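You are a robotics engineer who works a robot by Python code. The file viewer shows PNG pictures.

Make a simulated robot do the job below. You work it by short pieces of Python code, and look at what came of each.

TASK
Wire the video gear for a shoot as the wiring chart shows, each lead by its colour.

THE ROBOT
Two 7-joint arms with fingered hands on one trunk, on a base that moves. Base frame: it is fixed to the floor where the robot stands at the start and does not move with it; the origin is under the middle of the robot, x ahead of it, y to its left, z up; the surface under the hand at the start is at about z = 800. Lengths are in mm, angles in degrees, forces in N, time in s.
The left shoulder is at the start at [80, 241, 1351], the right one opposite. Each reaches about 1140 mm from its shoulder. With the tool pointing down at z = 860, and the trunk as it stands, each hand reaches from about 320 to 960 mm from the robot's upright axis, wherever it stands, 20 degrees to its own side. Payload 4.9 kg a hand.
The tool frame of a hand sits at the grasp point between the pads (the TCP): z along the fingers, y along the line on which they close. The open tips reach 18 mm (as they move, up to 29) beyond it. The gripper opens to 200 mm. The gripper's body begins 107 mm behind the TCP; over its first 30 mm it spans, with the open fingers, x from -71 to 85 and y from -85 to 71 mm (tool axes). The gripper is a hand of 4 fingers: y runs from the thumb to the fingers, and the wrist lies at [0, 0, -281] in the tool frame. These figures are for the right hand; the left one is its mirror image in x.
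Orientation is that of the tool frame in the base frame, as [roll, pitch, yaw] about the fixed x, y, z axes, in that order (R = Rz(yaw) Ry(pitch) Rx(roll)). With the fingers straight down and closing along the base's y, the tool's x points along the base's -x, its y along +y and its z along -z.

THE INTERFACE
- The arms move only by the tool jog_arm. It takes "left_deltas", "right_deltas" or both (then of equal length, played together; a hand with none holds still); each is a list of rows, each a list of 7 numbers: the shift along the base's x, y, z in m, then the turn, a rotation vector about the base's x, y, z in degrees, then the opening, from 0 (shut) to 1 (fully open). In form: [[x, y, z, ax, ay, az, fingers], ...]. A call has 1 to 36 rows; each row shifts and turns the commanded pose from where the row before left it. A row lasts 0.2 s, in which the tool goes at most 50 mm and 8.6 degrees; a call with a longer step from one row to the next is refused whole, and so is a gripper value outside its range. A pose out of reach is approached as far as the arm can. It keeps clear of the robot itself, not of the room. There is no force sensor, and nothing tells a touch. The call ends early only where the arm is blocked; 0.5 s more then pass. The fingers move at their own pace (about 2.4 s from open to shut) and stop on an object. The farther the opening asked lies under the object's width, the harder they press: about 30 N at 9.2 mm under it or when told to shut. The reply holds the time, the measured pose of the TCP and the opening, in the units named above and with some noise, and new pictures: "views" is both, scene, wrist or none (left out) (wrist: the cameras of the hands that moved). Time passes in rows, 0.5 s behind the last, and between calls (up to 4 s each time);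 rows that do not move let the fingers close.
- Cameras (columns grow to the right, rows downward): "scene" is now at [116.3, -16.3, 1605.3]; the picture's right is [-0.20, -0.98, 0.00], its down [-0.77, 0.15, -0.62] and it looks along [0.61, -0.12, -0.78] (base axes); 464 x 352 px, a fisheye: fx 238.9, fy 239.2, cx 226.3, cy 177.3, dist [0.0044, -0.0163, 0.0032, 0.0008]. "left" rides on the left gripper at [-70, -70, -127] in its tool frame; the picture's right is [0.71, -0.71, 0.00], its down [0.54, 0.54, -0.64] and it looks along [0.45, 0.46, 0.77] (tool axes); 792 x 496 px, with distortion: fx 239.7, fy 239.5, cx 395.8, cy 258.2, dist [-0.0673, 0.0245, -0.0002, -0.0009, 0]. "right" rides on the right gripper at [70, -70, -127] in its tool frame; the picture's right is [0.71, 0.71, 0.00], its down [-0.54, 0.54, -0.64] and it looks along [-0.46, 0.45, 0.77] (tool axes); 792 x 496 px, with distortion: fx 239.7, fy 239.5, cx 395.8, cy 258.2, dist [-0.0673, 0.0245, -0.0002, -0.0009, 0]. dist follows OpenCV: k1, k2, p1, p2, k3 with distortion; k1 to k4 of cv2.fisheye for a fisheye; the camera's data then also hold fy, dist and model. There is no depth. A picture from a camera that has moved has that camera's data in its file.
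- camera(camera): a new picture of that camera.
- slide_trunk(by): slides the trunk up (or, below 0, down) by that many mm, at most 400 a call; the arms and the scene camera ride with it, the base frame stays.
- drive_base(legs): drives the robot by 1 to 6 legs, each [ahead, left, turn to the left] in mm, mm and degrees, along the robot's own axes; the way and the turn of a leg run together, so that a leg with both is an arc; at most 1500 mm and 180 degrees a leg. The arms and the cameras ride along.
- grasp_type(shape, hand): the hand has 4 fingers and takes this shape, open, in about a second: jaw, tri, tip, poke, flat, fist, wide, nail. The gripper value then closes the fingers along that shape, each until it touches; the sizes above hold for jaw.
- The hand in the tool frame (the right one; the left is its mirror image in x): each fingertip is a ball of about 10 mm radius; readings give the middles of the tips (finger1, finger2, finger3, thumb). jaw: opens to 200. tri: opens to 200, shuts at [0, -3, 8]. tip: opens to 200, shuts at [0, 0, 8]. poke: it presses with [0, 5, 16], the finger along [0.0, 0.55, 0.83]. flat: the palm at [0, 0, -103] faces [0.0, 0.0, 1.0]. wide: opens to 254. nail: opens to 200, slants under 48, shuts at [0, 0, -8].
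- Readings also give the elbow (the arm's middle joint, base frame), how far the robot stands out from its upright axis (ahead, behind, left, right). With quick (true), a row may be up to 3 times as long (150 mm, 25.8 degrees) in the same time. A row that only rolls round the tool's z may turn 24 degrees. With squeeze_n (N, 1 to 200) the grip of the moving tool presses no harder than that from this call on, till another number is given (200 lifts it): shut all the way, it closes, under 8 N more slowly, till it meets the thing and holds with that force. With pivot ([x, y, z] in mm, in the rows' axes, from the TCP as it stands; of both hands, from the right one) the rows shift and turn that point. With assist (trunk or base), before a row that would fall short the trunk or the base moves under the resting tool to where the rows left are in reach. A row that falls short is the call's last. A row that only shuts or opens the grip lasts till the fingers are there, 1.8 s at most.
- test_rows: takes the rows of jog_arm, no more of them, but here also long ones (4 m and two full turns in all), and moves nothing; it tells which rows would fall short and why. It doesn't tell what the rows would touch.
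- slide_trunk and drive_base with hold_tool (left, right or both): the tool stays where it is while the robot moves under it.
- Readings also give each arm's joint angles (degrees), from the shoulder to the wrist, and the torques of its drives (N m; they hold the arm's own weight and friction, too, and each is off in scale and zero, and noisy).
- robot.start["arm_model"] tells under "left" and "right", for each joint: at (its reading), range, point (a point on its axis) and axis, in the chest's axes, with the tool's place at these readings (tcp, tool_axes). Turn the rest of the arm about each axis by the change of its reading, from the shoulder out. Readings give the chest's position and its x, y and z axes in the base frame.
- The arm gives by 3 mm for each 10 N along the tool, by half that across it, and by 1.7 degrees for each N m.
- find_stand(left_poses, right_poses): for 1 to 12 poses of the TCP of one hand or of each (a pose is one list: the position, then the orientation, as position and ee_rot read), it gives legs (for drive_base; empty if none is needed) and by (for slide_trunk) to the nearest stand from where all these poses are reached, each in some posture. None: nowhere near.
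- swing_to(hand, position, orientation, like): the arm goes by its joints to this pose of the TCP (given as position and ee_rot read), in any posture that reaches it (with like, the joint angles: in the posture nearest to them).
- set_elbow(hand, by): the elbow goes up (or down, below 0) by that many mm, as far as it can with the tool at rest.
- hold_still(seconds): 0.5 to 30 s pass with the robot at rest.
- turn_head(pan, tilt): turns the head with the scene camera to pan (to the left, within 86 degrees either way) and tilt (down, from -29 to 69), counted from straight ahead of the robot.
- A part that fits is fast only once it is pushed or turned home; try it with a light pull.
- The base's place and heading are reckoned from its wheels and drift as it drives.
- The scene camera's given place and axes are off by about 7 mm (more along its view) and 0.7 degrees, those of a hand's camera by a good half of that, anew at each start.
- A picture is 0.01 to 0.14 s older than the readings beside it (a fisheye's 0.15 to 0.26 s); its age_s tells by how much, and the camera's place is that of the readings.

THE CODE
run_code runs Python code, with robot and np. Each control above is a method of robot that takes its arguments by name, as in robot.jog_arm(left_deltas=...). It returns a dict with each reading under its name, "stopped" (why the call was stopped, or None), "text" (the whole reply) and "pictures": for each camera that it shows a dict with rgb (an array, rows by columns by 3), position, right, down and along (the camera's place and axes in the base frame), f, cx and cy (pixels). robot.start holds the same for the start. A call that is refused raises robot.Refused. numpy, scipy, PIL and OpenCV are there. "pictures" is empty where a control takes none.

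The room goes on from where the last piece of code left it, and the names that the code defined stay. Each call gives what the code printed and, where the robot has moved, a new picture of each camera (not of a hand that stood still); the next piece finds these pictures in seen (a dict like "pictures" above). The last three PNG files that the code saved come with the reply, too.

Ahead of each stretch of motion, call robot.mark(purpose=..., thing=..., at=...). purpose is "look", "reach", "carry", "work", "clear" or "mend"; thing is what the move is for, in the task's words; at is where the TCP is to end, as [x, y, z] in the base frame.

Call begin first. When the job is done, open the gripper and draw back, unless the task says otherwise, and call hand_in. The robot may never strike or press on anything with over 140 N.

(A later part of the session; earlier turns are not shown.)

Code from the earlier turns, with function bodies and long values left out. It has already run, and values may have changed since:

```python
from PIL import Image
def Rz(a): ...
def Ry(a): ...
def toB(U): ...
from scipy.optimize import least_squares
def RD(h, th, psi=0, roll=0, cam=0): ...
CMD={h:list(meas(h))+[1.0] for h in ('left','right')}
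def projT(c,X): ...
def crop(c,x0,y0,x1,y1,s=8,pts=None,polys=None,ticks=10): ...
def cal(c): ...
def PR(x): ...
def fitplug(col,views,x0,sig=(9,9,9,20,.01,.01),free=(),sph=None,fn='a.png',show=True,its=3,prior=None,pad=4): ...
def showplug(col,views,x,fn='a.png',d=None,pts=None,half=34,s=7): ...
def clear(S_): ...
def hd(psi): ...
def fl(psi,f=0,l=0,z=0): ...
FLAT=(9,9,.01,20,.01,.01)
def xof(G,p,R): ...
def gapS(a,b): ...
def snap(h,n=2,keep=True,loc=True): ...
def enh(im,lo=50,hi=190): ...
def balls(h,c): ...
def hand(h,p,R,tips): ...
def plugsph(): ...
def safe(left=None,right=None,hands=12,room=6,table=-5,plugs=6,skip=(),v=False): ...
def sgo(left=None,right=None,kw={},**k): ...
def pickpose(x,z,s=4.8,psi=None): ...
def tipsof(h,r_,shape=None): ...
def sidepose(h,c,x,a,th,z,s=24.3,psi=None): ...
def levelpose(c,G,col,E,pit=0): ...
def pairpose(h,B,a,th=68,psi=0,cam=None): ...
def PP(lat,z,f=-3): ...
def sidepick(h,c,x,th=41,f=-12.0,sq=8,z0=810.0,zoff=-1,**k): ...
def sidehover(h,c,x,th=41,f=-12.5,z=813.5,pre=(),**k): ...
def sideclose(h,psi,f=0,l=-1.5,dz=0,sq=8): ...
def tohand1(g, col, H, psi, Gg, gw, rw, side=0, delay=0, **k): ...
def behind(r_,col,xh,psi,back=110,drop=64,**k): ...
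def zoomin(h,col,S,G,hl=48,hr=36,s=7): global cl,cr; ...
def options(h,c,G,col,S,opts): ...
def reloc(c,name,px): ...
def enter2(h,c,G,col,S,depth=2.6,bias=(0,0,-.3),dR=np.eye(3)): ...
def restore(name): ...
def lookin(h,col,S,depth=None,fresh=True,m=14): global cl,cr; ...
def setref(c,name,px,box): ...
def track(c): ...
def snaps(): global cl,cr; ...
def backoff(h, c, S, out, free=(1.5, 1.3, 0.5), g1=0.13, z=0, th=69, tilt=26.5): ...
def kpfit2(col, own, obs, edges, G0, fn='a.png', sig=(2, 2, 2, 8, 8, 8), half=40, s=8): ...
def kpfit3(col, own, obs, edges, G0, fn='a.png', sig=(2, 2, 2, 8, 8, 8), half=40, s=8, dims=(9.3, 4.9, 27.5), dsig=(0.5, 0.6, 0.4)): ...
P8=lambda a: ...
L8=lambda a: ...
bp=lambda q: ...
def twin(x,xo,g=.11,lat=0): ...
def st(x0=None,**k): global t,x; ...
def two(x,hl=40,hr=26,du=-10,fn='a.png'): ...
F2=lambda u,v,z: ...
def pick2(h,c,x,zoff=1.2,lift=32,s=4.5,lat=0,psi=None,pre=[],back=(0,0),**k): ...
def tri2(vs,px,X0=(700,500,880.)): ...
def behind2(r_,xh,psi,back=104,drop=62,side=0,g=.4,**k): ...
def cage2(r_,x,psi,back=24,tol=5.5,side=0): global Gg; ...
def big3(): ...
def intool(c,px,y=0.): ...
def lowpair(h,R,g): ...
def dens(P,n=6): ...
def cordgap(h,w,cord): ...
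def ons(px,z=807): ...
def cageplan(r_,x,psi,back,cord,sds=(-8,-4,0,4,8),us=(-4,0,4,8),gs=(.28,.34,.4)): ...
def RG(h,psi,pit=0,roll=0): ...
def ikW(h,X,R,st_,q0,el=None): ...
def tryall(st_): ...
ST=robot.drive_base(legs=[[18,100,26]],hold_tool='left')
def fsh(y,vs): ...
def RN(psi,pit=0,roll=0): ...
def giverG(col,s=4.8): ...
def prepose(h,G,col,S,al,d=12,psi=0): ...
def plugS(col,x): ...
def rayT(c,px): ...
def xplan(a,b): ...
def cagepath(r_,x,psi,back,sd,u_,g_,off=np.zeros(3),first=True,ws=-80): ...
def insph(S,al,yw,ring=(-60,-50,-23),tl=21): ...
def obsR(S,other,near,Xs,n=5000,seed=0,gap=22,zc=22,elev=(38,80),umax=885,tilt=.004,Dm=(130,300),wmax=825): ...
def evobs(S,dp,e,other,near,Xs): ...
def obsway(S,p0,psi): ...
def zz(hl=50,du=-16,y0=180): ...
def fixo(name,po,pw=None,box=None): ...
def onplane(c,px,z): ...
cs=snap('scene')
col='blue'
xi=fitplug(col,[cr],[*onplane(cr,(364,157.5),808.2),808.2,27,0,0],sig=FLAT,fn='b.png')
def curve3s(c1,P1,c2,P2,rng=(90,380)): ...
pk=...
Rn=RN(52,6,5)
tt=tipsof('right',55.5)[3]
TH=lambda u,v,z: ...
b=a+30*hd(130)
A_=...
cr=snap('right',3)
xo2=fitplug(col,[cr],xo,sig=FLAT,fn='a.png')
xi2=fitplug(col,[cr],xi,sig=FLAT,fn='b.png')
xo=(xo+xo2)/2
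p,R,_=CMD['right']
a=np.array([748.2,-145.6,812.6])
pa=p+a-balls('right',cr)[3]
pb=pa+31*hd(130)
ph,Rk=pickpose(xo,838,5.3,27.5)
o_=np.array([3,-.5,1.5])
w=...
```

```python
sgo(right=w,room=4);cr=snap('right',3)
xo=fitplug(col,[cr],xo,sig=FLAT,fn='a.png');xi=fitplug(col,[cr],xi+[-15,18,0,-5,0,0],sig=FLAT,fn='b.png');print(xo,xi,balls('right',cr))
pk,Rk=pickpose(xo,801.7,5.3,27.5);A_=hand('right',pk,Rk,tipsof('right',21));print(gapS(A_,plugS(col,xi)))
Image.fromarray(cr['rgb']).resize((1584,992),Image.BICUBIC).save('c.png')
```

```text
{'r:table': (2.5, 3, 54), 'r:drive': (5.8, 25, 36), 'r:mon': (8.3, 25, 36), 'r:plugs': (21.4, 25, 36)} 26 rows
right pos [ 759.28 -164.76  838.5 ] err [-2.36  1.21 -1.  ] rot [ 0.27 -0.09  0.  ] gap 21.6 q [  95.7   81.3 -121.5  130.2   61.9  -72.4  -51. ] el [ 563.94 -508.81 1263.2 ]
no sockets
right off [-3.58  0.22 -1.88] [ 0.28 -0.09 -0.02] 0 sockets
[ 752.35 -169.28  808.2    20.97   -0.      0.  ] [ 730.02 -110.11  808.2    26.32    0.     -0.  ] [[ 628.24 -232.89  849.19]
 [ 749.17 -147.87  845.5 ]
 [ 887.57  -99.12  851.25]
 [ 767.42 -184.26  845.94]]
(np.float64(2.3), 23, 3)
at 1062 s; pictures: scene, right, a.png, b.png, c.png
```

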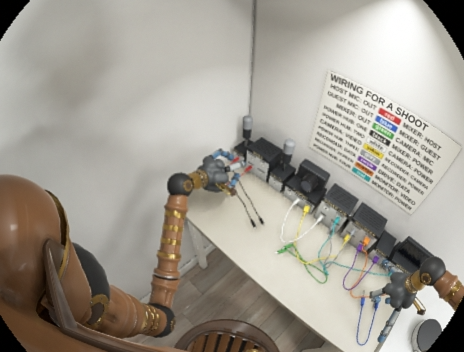

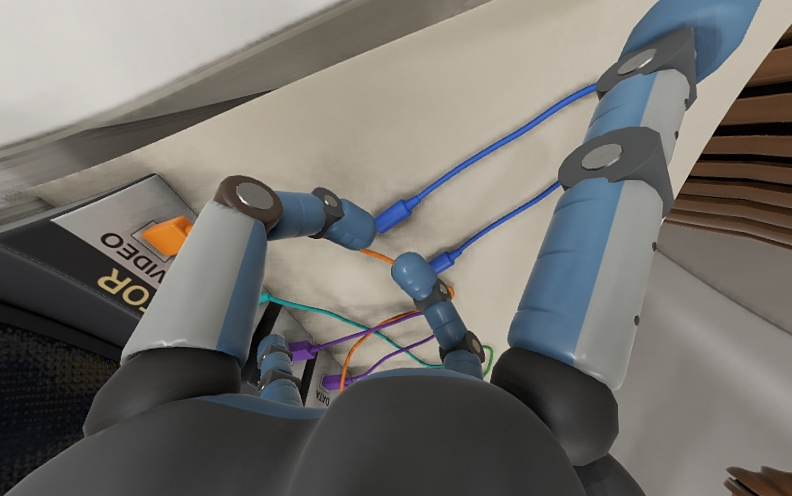

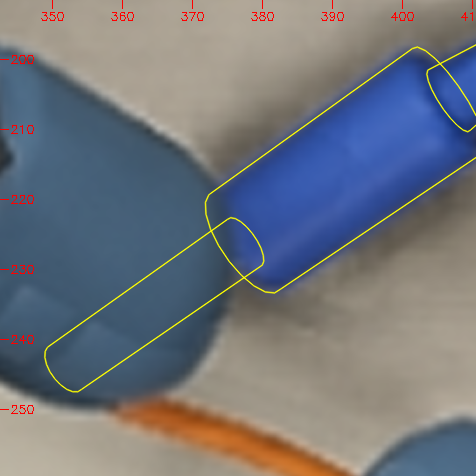

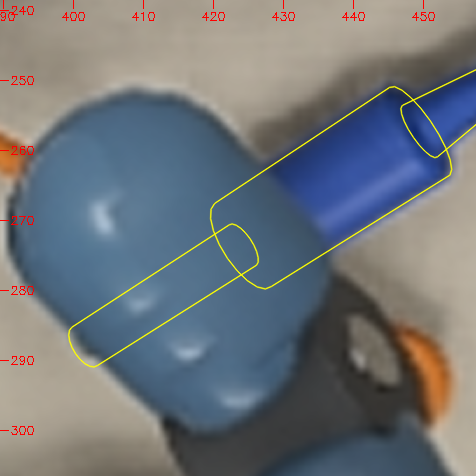

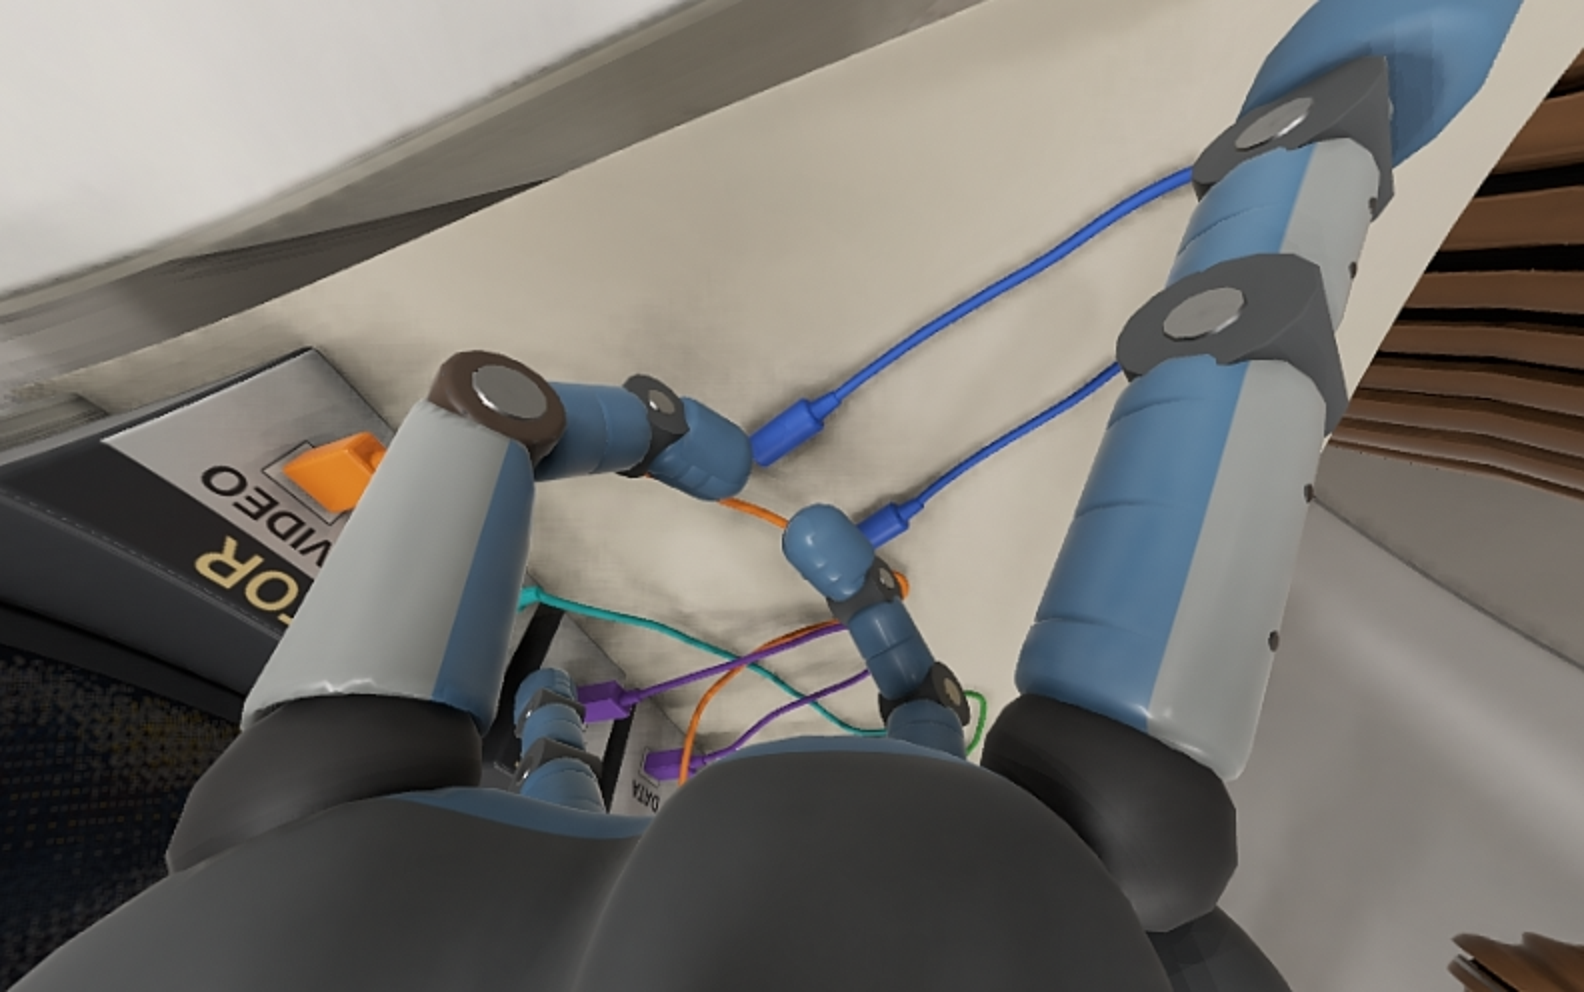

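```python
print([onplane(cr,px,z_).round() for px,z_ in (((270,298),836),((300,305),825),((335,315),815),((375,333),808))],[onplane(cr,px,803.5).round() for px in ((450,170),(520,130),(590,90),(555,188))])
gp=pick2('right',cr,xo,zoff=-.4,s=5.3,psi=26.5,back=(-4,-2),lift=40,room=3)
cr=snap('right');Gg=(np.array([7.5,0,-5.]),giverG(col)[1]);showplug(col,[cr],xof(Gg,*cr['tcp']),fn='b.png',half=45,s=8)
Image.fromarray(cr['rgb']).resize((1584,992),Image.BICUBIC).save('c.png')
```

```text
[array([ 868., -141.]), array([ 860., -115.]), array([843., -79.]), array([820., -25.])] [array([ 704., -189.]), array([ 658., -202.]), array([ 620., -212.]), array([ 633., -155.])]
{'r:table': (-1.6, 4, 18), 'r:drive': (3.9, 1, 36), 'r:mon': (4.0, 4, 36), 'r:plugs': (19.0, 4, 45)} 5 rows
gap 9.4 [[131.8, 0.0, -3.2], [-0.2, 14.2, -8.1], [-131.1, -0.3, -2.0], [0.2, -15.5, -7.4]]
no sockets
right off [-2.6   0.56 -1.03] [ 0.34 -0.25  0.2 ] 0 sockets
at 1066 s; pictures: scene, right, b.png, c.png
```

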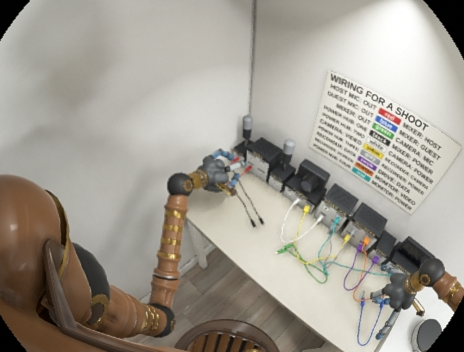

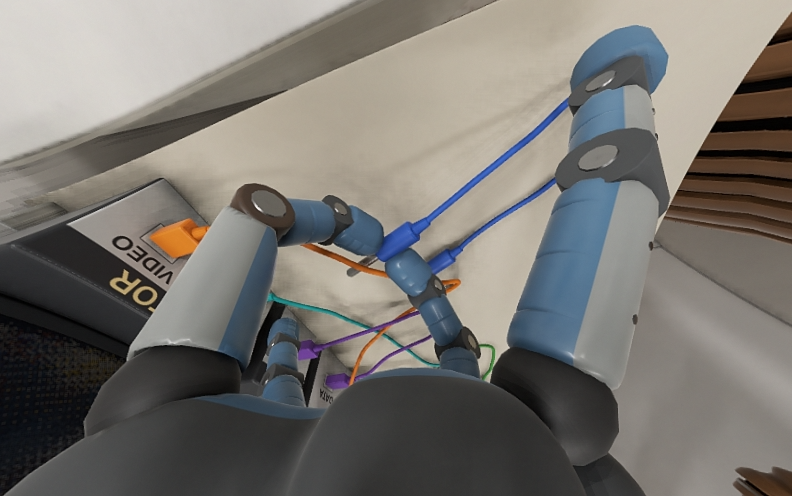

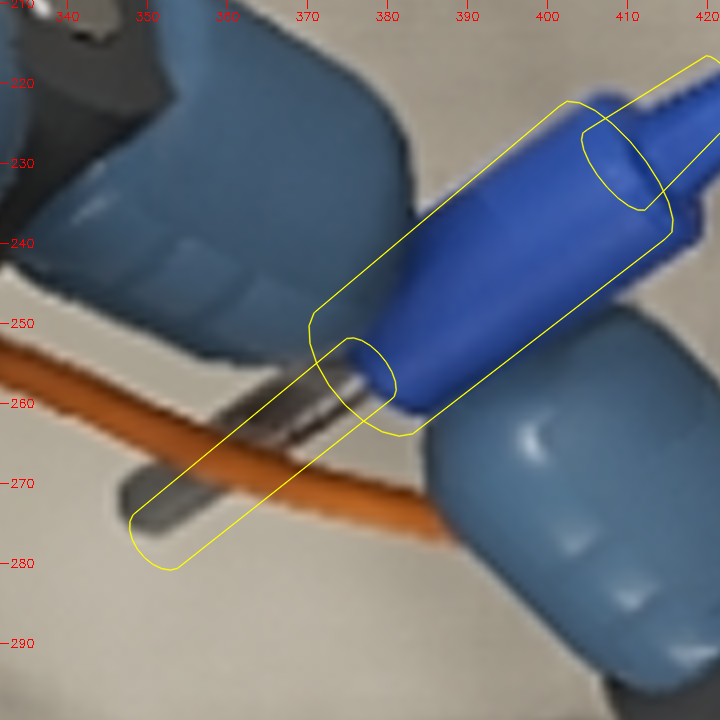

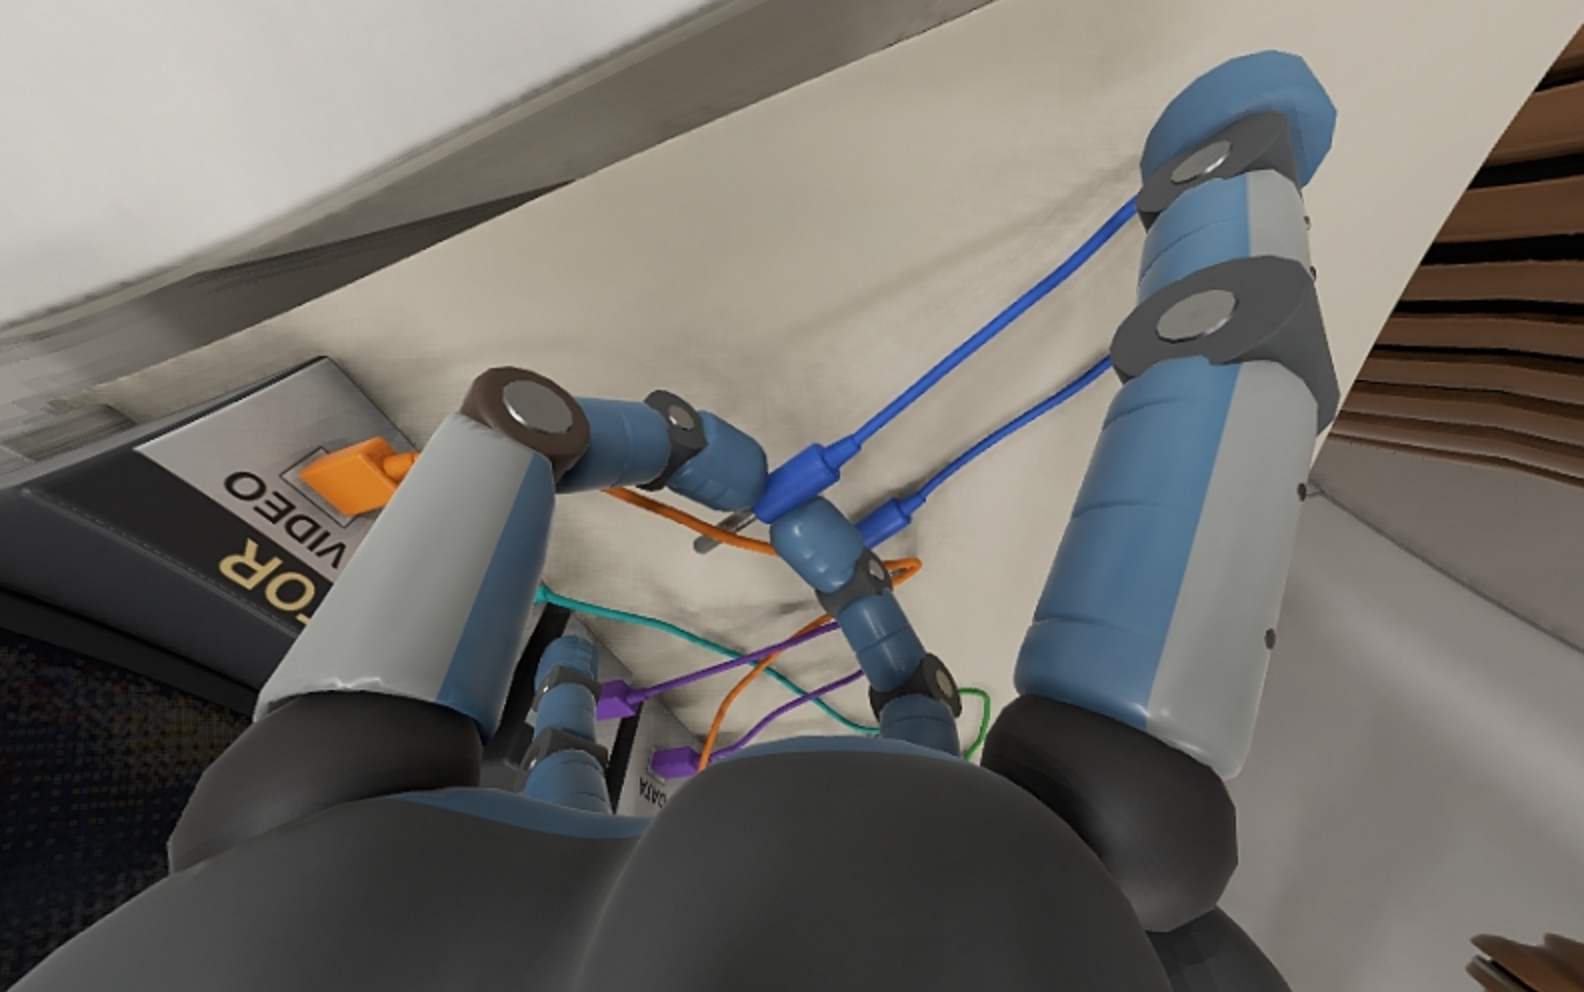

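```python
p=CMD['right'][0];robot.mark(purpose='carry',thing='blue plug, drawn from under the orange cord',at=toB(p+fl(26,-55,0,32)).tolist())
sgo(right=[(p+fl(26,-8,0,12),RN(26.5,-2),0,8),(p+fl(26,-30,0,26),RN(26.5,-7),0,9),(p+fl(26,-55,0,32),RN(26.5,-7),0,12)],room=4,kw=dict(squeeze_n=8));cr=snap('right');cs=snap('scene')
Image.fromarray(cr['rgb']).resize((1584,992),Image.BICUBIC).save('c.png')
```

```text
{'r:mon': (21.3, 0, 36), 'r:plugs': (16.9, 2, 36)} 8 rows
right pos [ 709.26 -190.62  874.9 ] err [-1.22  1.93  0.8 ] rot [ 0.36 -0.05 -0.04] gap 8.8 q [  98.    85.8 -120.4  134.9   69.2  -77.1  -50.5] el [ 551.63 -522.71 1298.5 ]
no sockets
right off [-1.97  2.16 -0.24] [ 0.4  -0.08  0.06] 0 sockets
at 1068 s; pictures: scene, right, c.png
```

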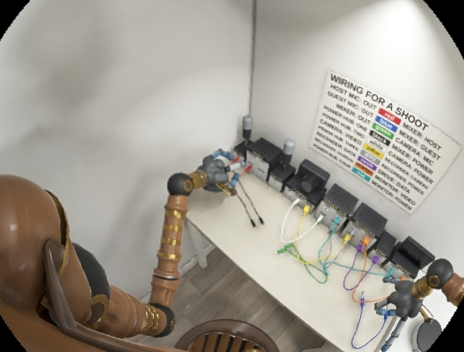

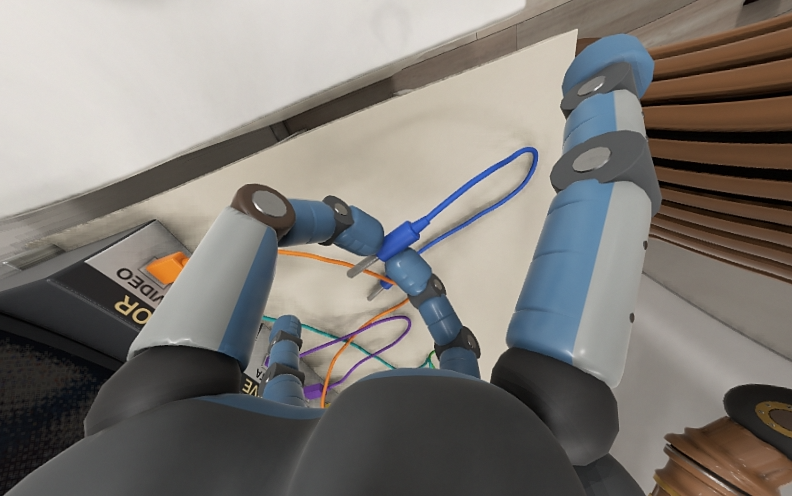

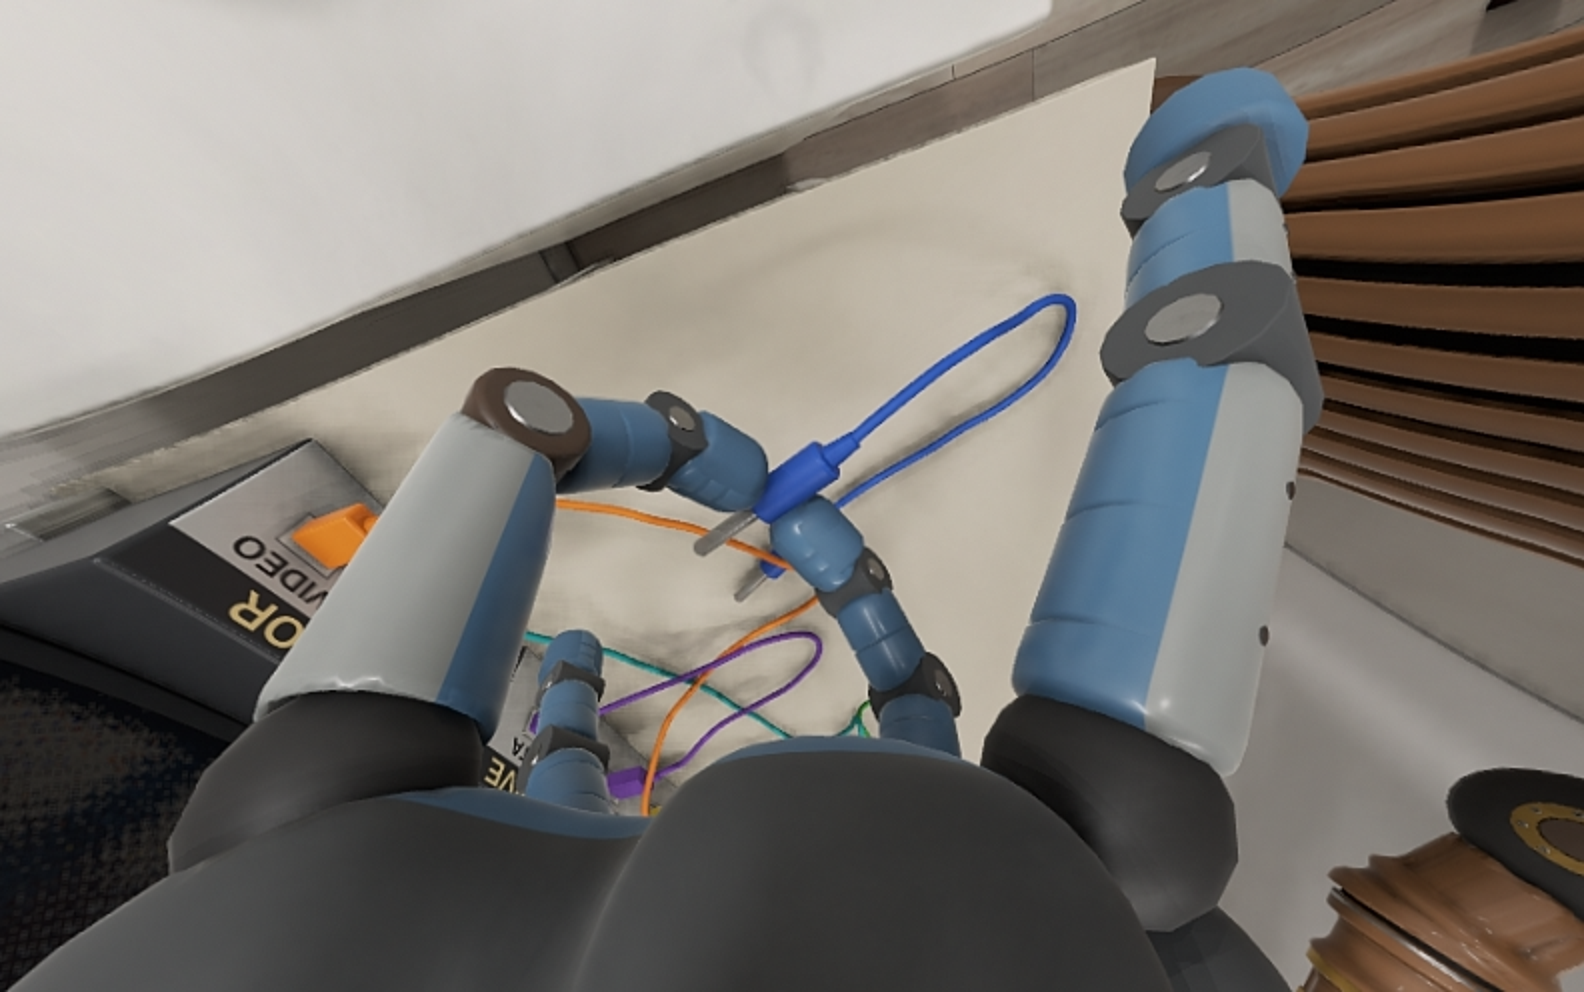

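```python
wr=[((715,-178,935),RN(26,-1),0,16),((738,-145,1020),RN(26,4),0,22),((750,-105,1120),RN(26,9),0,16),((750,-60,1200),RN(26,14),0,14),((735,40,1238),RN(24,20),0,22),((700,250,1238),RN(19,22),0,30),((672,420,1236),RN(15,22),0,26),((665,470,1232),RN(14,22),0,13)]
wl=[(None,None,None)]*8+[((650,612,975),RD('left',72,5,0,90),.3,30,5),((505,628,982),RD('left',77,6,0,90),.3,30,5)]
robot.mark(purpose='carry',thing='blue lead, lifted over the other cords',at=toB(np.array([665,470,1232.])).tolist())
sgo(right=wr,left=wl,kw=dict(squeeze_n=8),v=True);cr=snap('right');cl=snap('left');cs=snap('scene');big3()
```

```text
{} 47 rows
left [ -2. -21.   2. 118.  33. -79. -18.   0.] [ 51.  -1.  16. 134.  71. -60.  11.   0.]
right [   1.   80. -118.  103.   70. -115.  -50.    0.] [102.  91. -56. 147.  96. -78.  18.   3.]
Traceback (most recent call last):
  File "code592", line 4, in <module>
    sgo(right=wr,left=wl,kw=dict(squeeze_n=8),v=True);cr=snap('right');cl=snap('left');cs=snap('scene');big3()
    ~~~^^^^^^^^^^^^^^^^^^^^^^^^^^^^^^^^^^^^^^^^^^^^^^
  File "code151", line 35, in sgo
    safe(left,right,**k);return go(left=left,right=right,**kw)
    ~~~~^^^^^^^^^^^^^^^^
  File "code151", line 33, in safe
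    if bad: raise RuntimeError(str(bad))
            ^^^^^^^^^^^^^^^^^^^^^^^^^^^^
RuntimeError: {'reach': 'right hand would fall short: row 8, 10, 11, 13, 14, 15 (row 8: joint 4 at its end (1 is at the shoulder); short by 23.0 mm and 2.0 degrees; another posture of the arm reaches the last pose; with assist the robot looks for a place from which the rows are in reach)\nleft fingertips at the last pose, as'}
at 1068 s; pictures: scene
```

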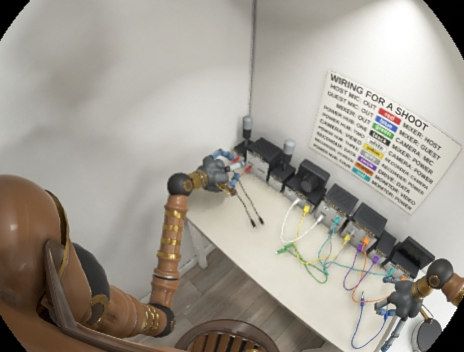

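```python
wr=[((730,-150,925),RN(26,-4),0,16),((752,-85,1000),RN(26,-4),0,22),((756,-15,1085),RN(26,-1),0,18),((748,55,1170),RN(25,6),0,16),((730,140,1232),RN(23,14),0,18),((700,280,1238),RN(19,21),0,28),((672,420,1236),RN(15,22),0,26),((665,470,1232),RN(14,22),0,13)]
safe(right=wr,left=wl,v=True)
```

```text
{} 46 rows
left [ -2. -21.   2. 118.  33. -79. -18.   0.] [ 51.  -1.  16. 134.  71. -60.  11.   0.]
right [   1.   81. -119.  103.   70. -115.  -49.    0.] [ 97.  91. -61. 139.  94. -78.  18.   0.]
at 1068 s; pictures: scene
```

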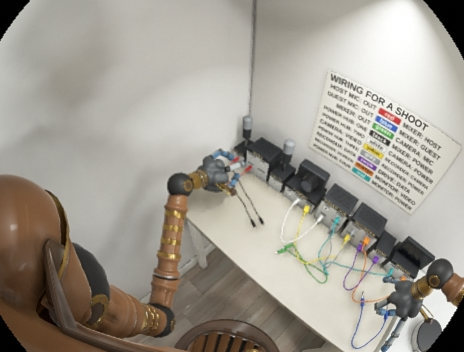

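```python
wr=[((728,-160,930),RN(26,-3),0,16),((750,-110,1015),RN(26,-2),0,22),((756,-65,1105),RN(26,2),0,16),((752,-10,1190),RN(26,7),0,14),((745,45,1225),RN(25,11),0,14)]
robot.mark(purpose='carry',thing='blue lead, lifted over the other cords',at=toB(np.array([745,45,1225.])).tolist())
sgo(right=wr,kw=dict(squeeze_n=8),v=True);cr=snap('right');cs=snap('scene')
Image.fromarray(cr['rgb']).resize((1584,992),Image.BICUBIC).save('b.png');Image.fromarray(cs['rgb']).resize((1392,1056),Image.BICUBIC).save('c.png')
```

```text
{} 30 rows
right [  60.   80. -119.  135.   70. -115.  -50.    0.] [ 97.  86. -59. 141.  98. -78. -13.   0.]
right pos [ 742.28   45.91 1224.  ] err [-2.72  0.91 -1.  ] rot [0.22 0.22 0.26] gap 8.0 q [ 73.1 107.5 -70.4 141.7 105.4 -84.1 -18. ] el [ 697.63 -396.29 1501.9 ]
no sockets
right off [-3.07  0.67 -2.25] [0.27 0.19 0.24] 0 sockets
at 1075 s; pictures: scene, right, b.png, c.png
```

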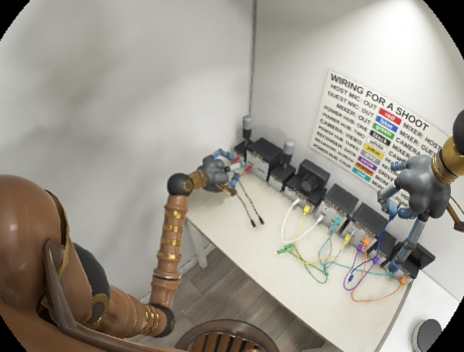

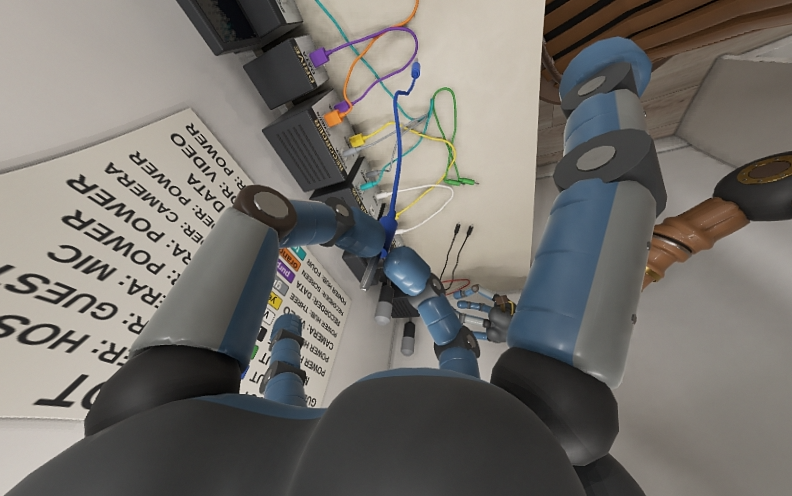

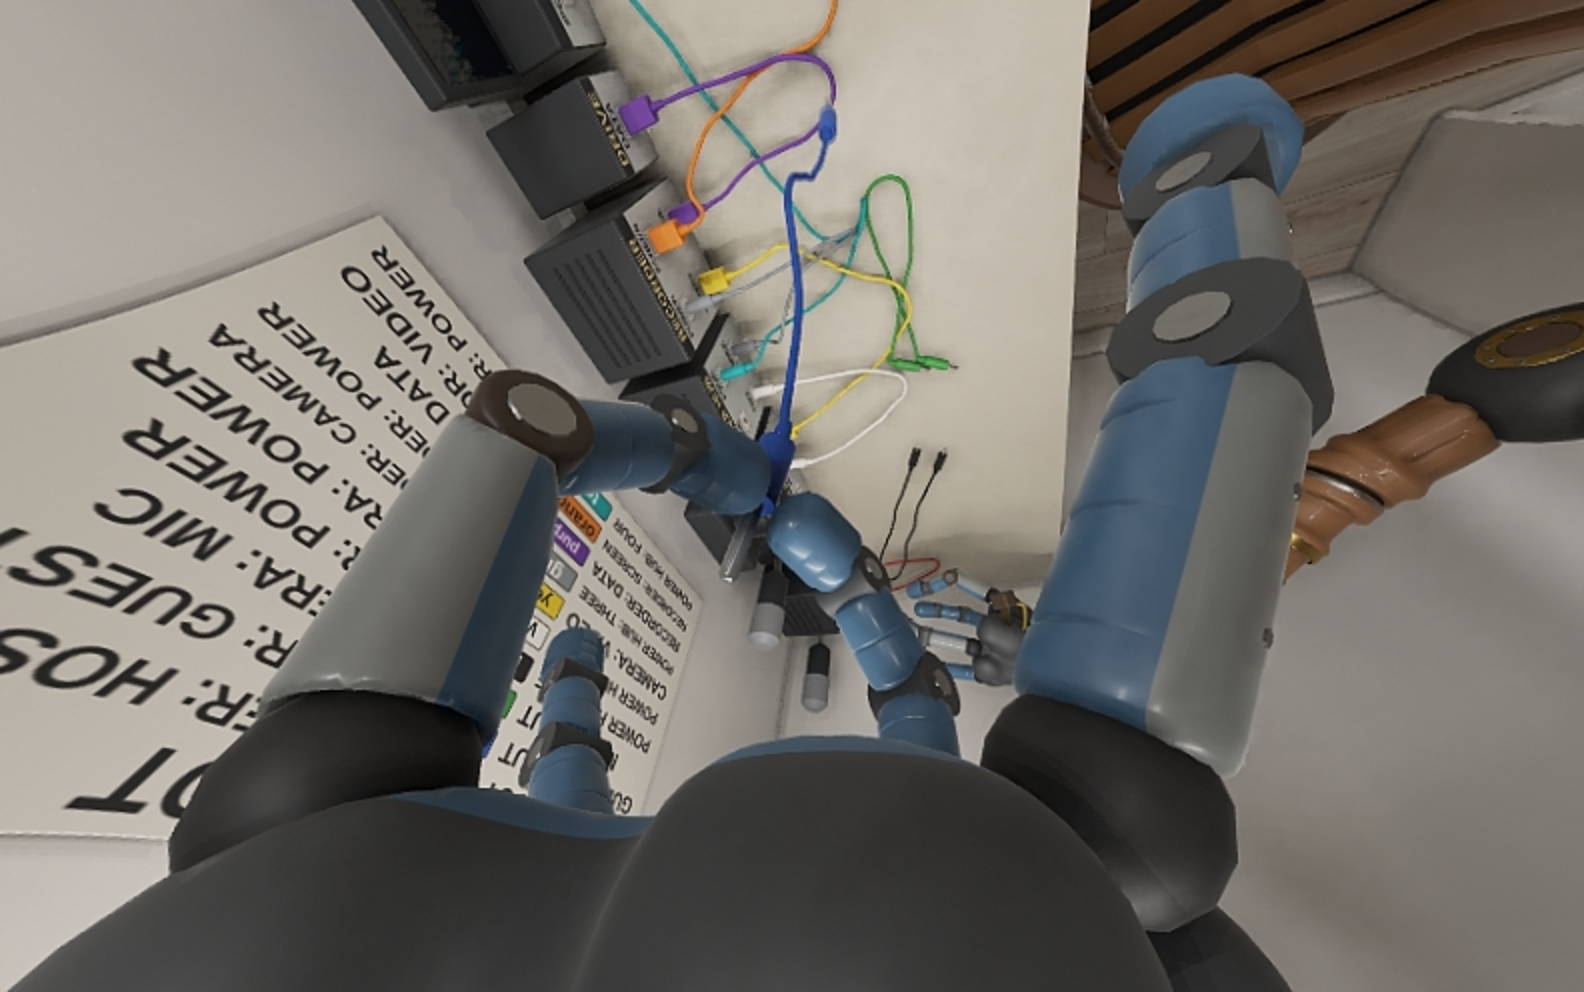

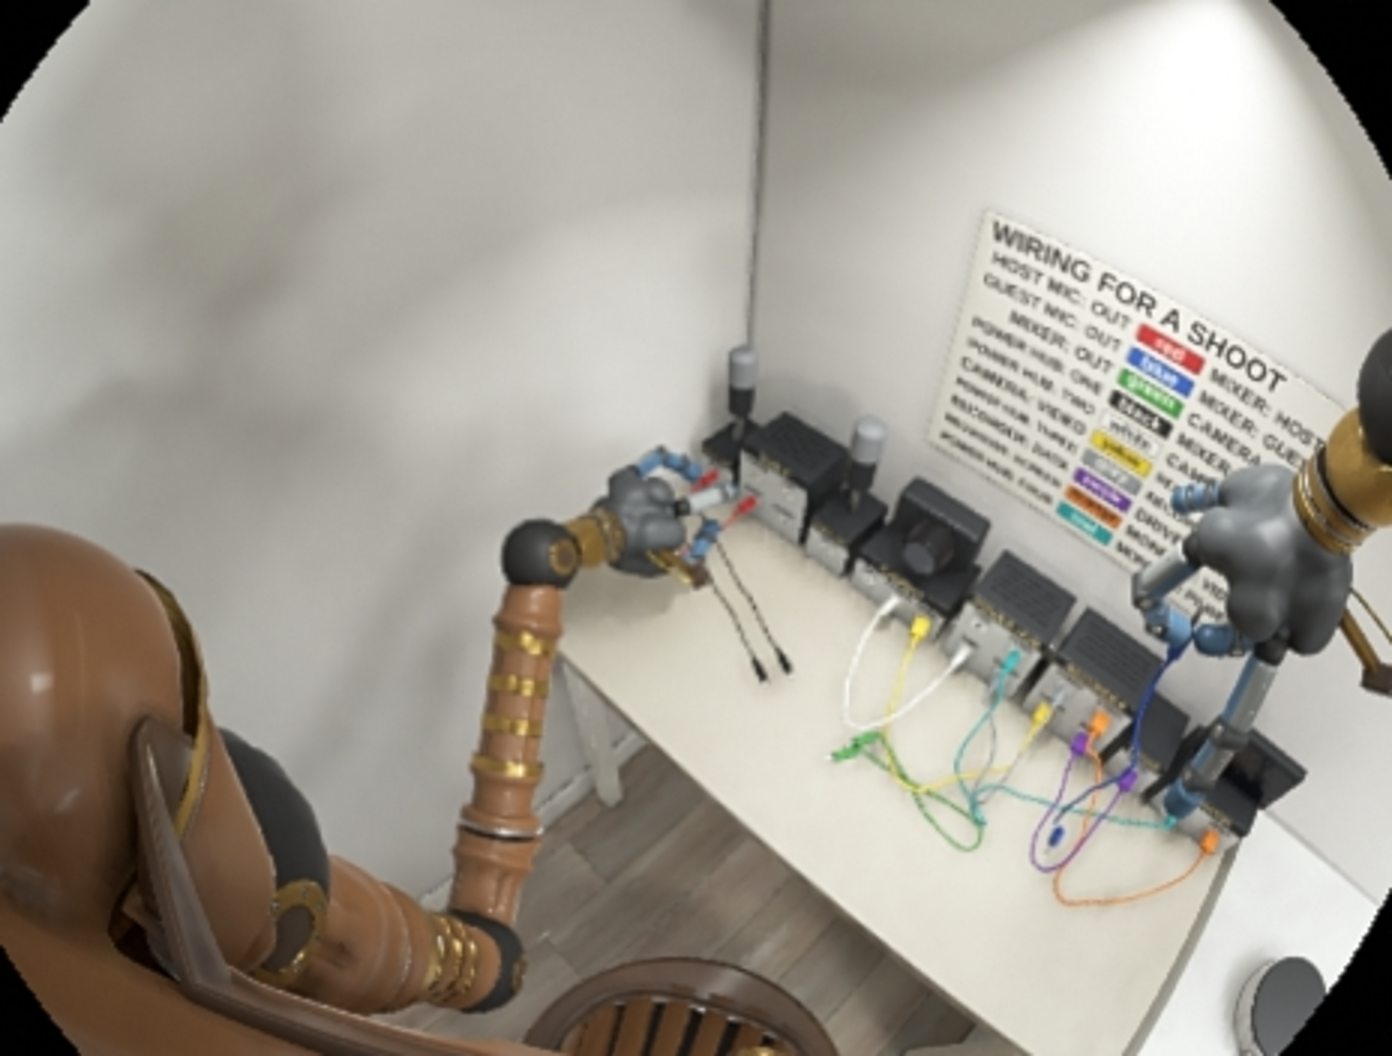

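```python
cr=snap('right',6);X,r_=tri2([cs,cr],[(351.8,278.3),(413.5,61.5)],(700,0,930));print(X,r_,X-cr['tcp'][0])
Image.fromarray(enh(crop(cal(cr),345,195,425,305,9),20,190)).save('b.png')
for al in (0,15,25,35,45,55):
    R_=Gg[1]@Ry(-al);c_=np.array([0,0,-5.])-R_[:,0]*7.5;x_=xof((c_,R_),*cr['tcp']);print(al,projT(cal(cr),x_[:3]+np.outer([-25,-14,14,42],PR(x_)[:,0])).round(1).tolist())
```

```text
no sockets
right off [-2.96  0.14 -1.34] [0.13 0.07 0.18] 0 sockets
[734.37  -7.7  886.66] [ 0.6   1.49 -0.17  0.52] [  -7.67  -52.84 -337.  ]
0 [[422.1, 219.7], [408.5, 230.7], [377.5, 255.7], [351.2, 276.9]]
15 [[419.6, 213.8], [407.3, 226.5], [377.6, 257.1], [350.5, 285.2]]
25 [[416.7, 211.5], [405.6, 224.7], [377.9, 257.9], [351.2, 289.9]]
35 [[413.0, 210.5], [403.4, 223.8], [378.4, 258.4], [353.0, 293.7]]
45 [[408.7, 210.7], [400.7, 223.7], [379.1, 258.6], [355.8, 296.4]]
55 [[403.9, 212.0], [397.6, 224.3], [380.0, 258.6], [359.9, 297.8]]
at 1078 s; pictures: b.png
```

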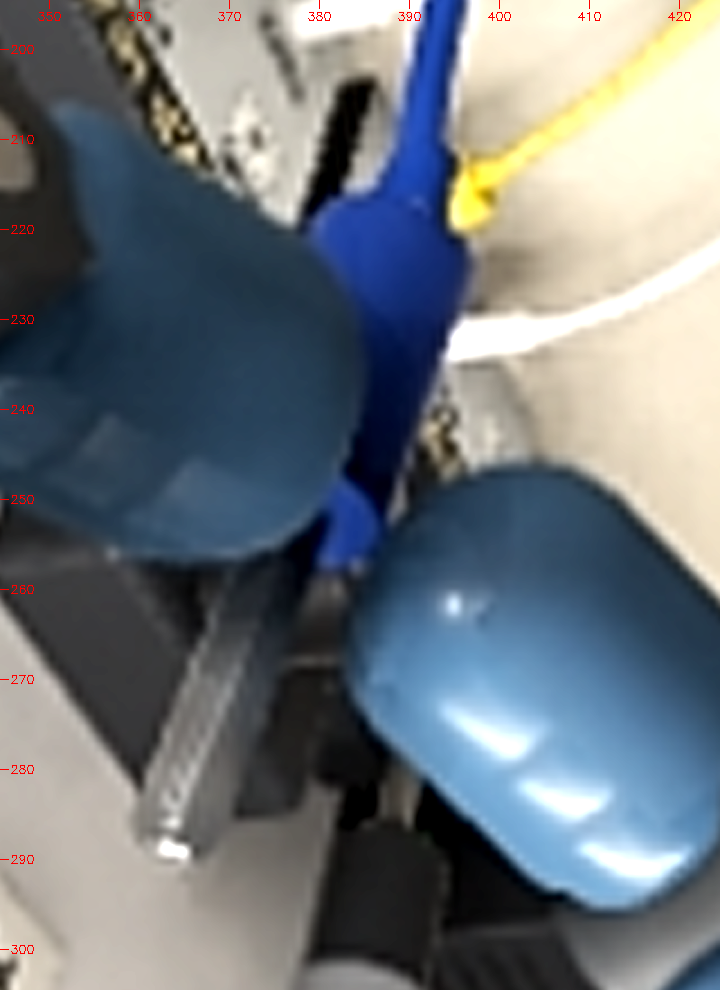

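```python
f_=lambda y:np.r_[(projT(cal(cr),cr['tcp'][0]+(np.r_[y[0],y[1],y[2]]+np.outer([-25,-14,39],(Gg[1]@Rz(y[4])@Ry(-y[3]))[:,0]))@cr['tcp'][1].T)-[(392.3,210.5),(388.5,221),(364.5,286.3)]).ravel(),(y[1]+.3)/.5,y[4]/3,(y[2]-4)/4]
y=least_squares(f_,[3,0,3,60,0]).x;ax_=(Gg[1]@Rz(y[4])@Ry(-y[3]))[:,0];t=np.array(ST['right_fingertips']);m_=t[[1,3]].mean(0)-y[:3];print(y,f_(y).round(1),'pinch along',m_@ax_,'off',np.linalg.norm(m_-ax_*(m_@ax_)),t[[1,3]].tolist())
wr=[((700,150,1245),RN(22,14),0,20),((645,300,1245),RN(18,20),0,24),((612,420,1235),RN(15,24),0,20),((606,452,1200),RN(14,26),0,12),((610,458,1170),RN(14,26),0,9),((622,468,1140),RN(14,25),0,9),((640,485,1100),RN(14,22),0,12)]
wl=[((650,622,975),RD('left',72,5,0,90),.3,30,5),((480,640,985),RD('left',77,6,0,90),.3,30,5)]
robot.mark(purpose='carry',thing='blue lead, twin laid on the table',at=toB(np.array([640,485,1100.])).tolist())
sgo(right=wr,left=wl,kw=dict(squeeze_n=8),v=True);cr=snap('right');cl=snap('left');cs=snap('scene');big3()
```

```text
[-1.3  -0.71 10.73 65.66  3.91] [ 0.7  0.5  0.3  0.9 -0.1 -0.5 -0.8  1.3  1.7] pinch along 16.789711243550478 off 8.83191571903634 [[-0.5, 13.3, -8.7], [0.2, -13.7, -7.7]]
{} 36 rows
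left [  0. -19.   1. 121.  36. -85. -18.   0.] [ 58.  -3.  18. 134.  74. -61.  10.   0.]
right [  -3.  108. -108.  106.   84.  -99.  -15.    0.] [ 70. 111. -69. 141. 105. -78.  33.   0.]
left pos [480.38 639.69 983.4 ] err [ 0.38 -0.31 -1.6 ] rot [0.02 0.1  0.14] gap 58.9 q [ 12.8 -25.6  34.1 134.5  78.9 -66.4 -13.7] el [ 36.84 249.42 930.7 ]
right pos [ 637.33  486.09 1097.7 ] err [-2.67  1.09 -2.3 ] rot [ 0.25 -0.25 -0.12] gap 7.1 q [ -0.5 102.  -98.8 106.6  79.1 -88.6  28.8] el [ 764.18  120.9  1436.9 ]
right off [-2.01  0.98 -2.96] [ 0.28 -0.25 -0.06] 3 sockets
left off [-0.05 -1.16 -1.81] [0.03 0.12 0.03] 3 sockets
at 1086 s; pictures: scene, right, left, a.png, b.png, c.png
```

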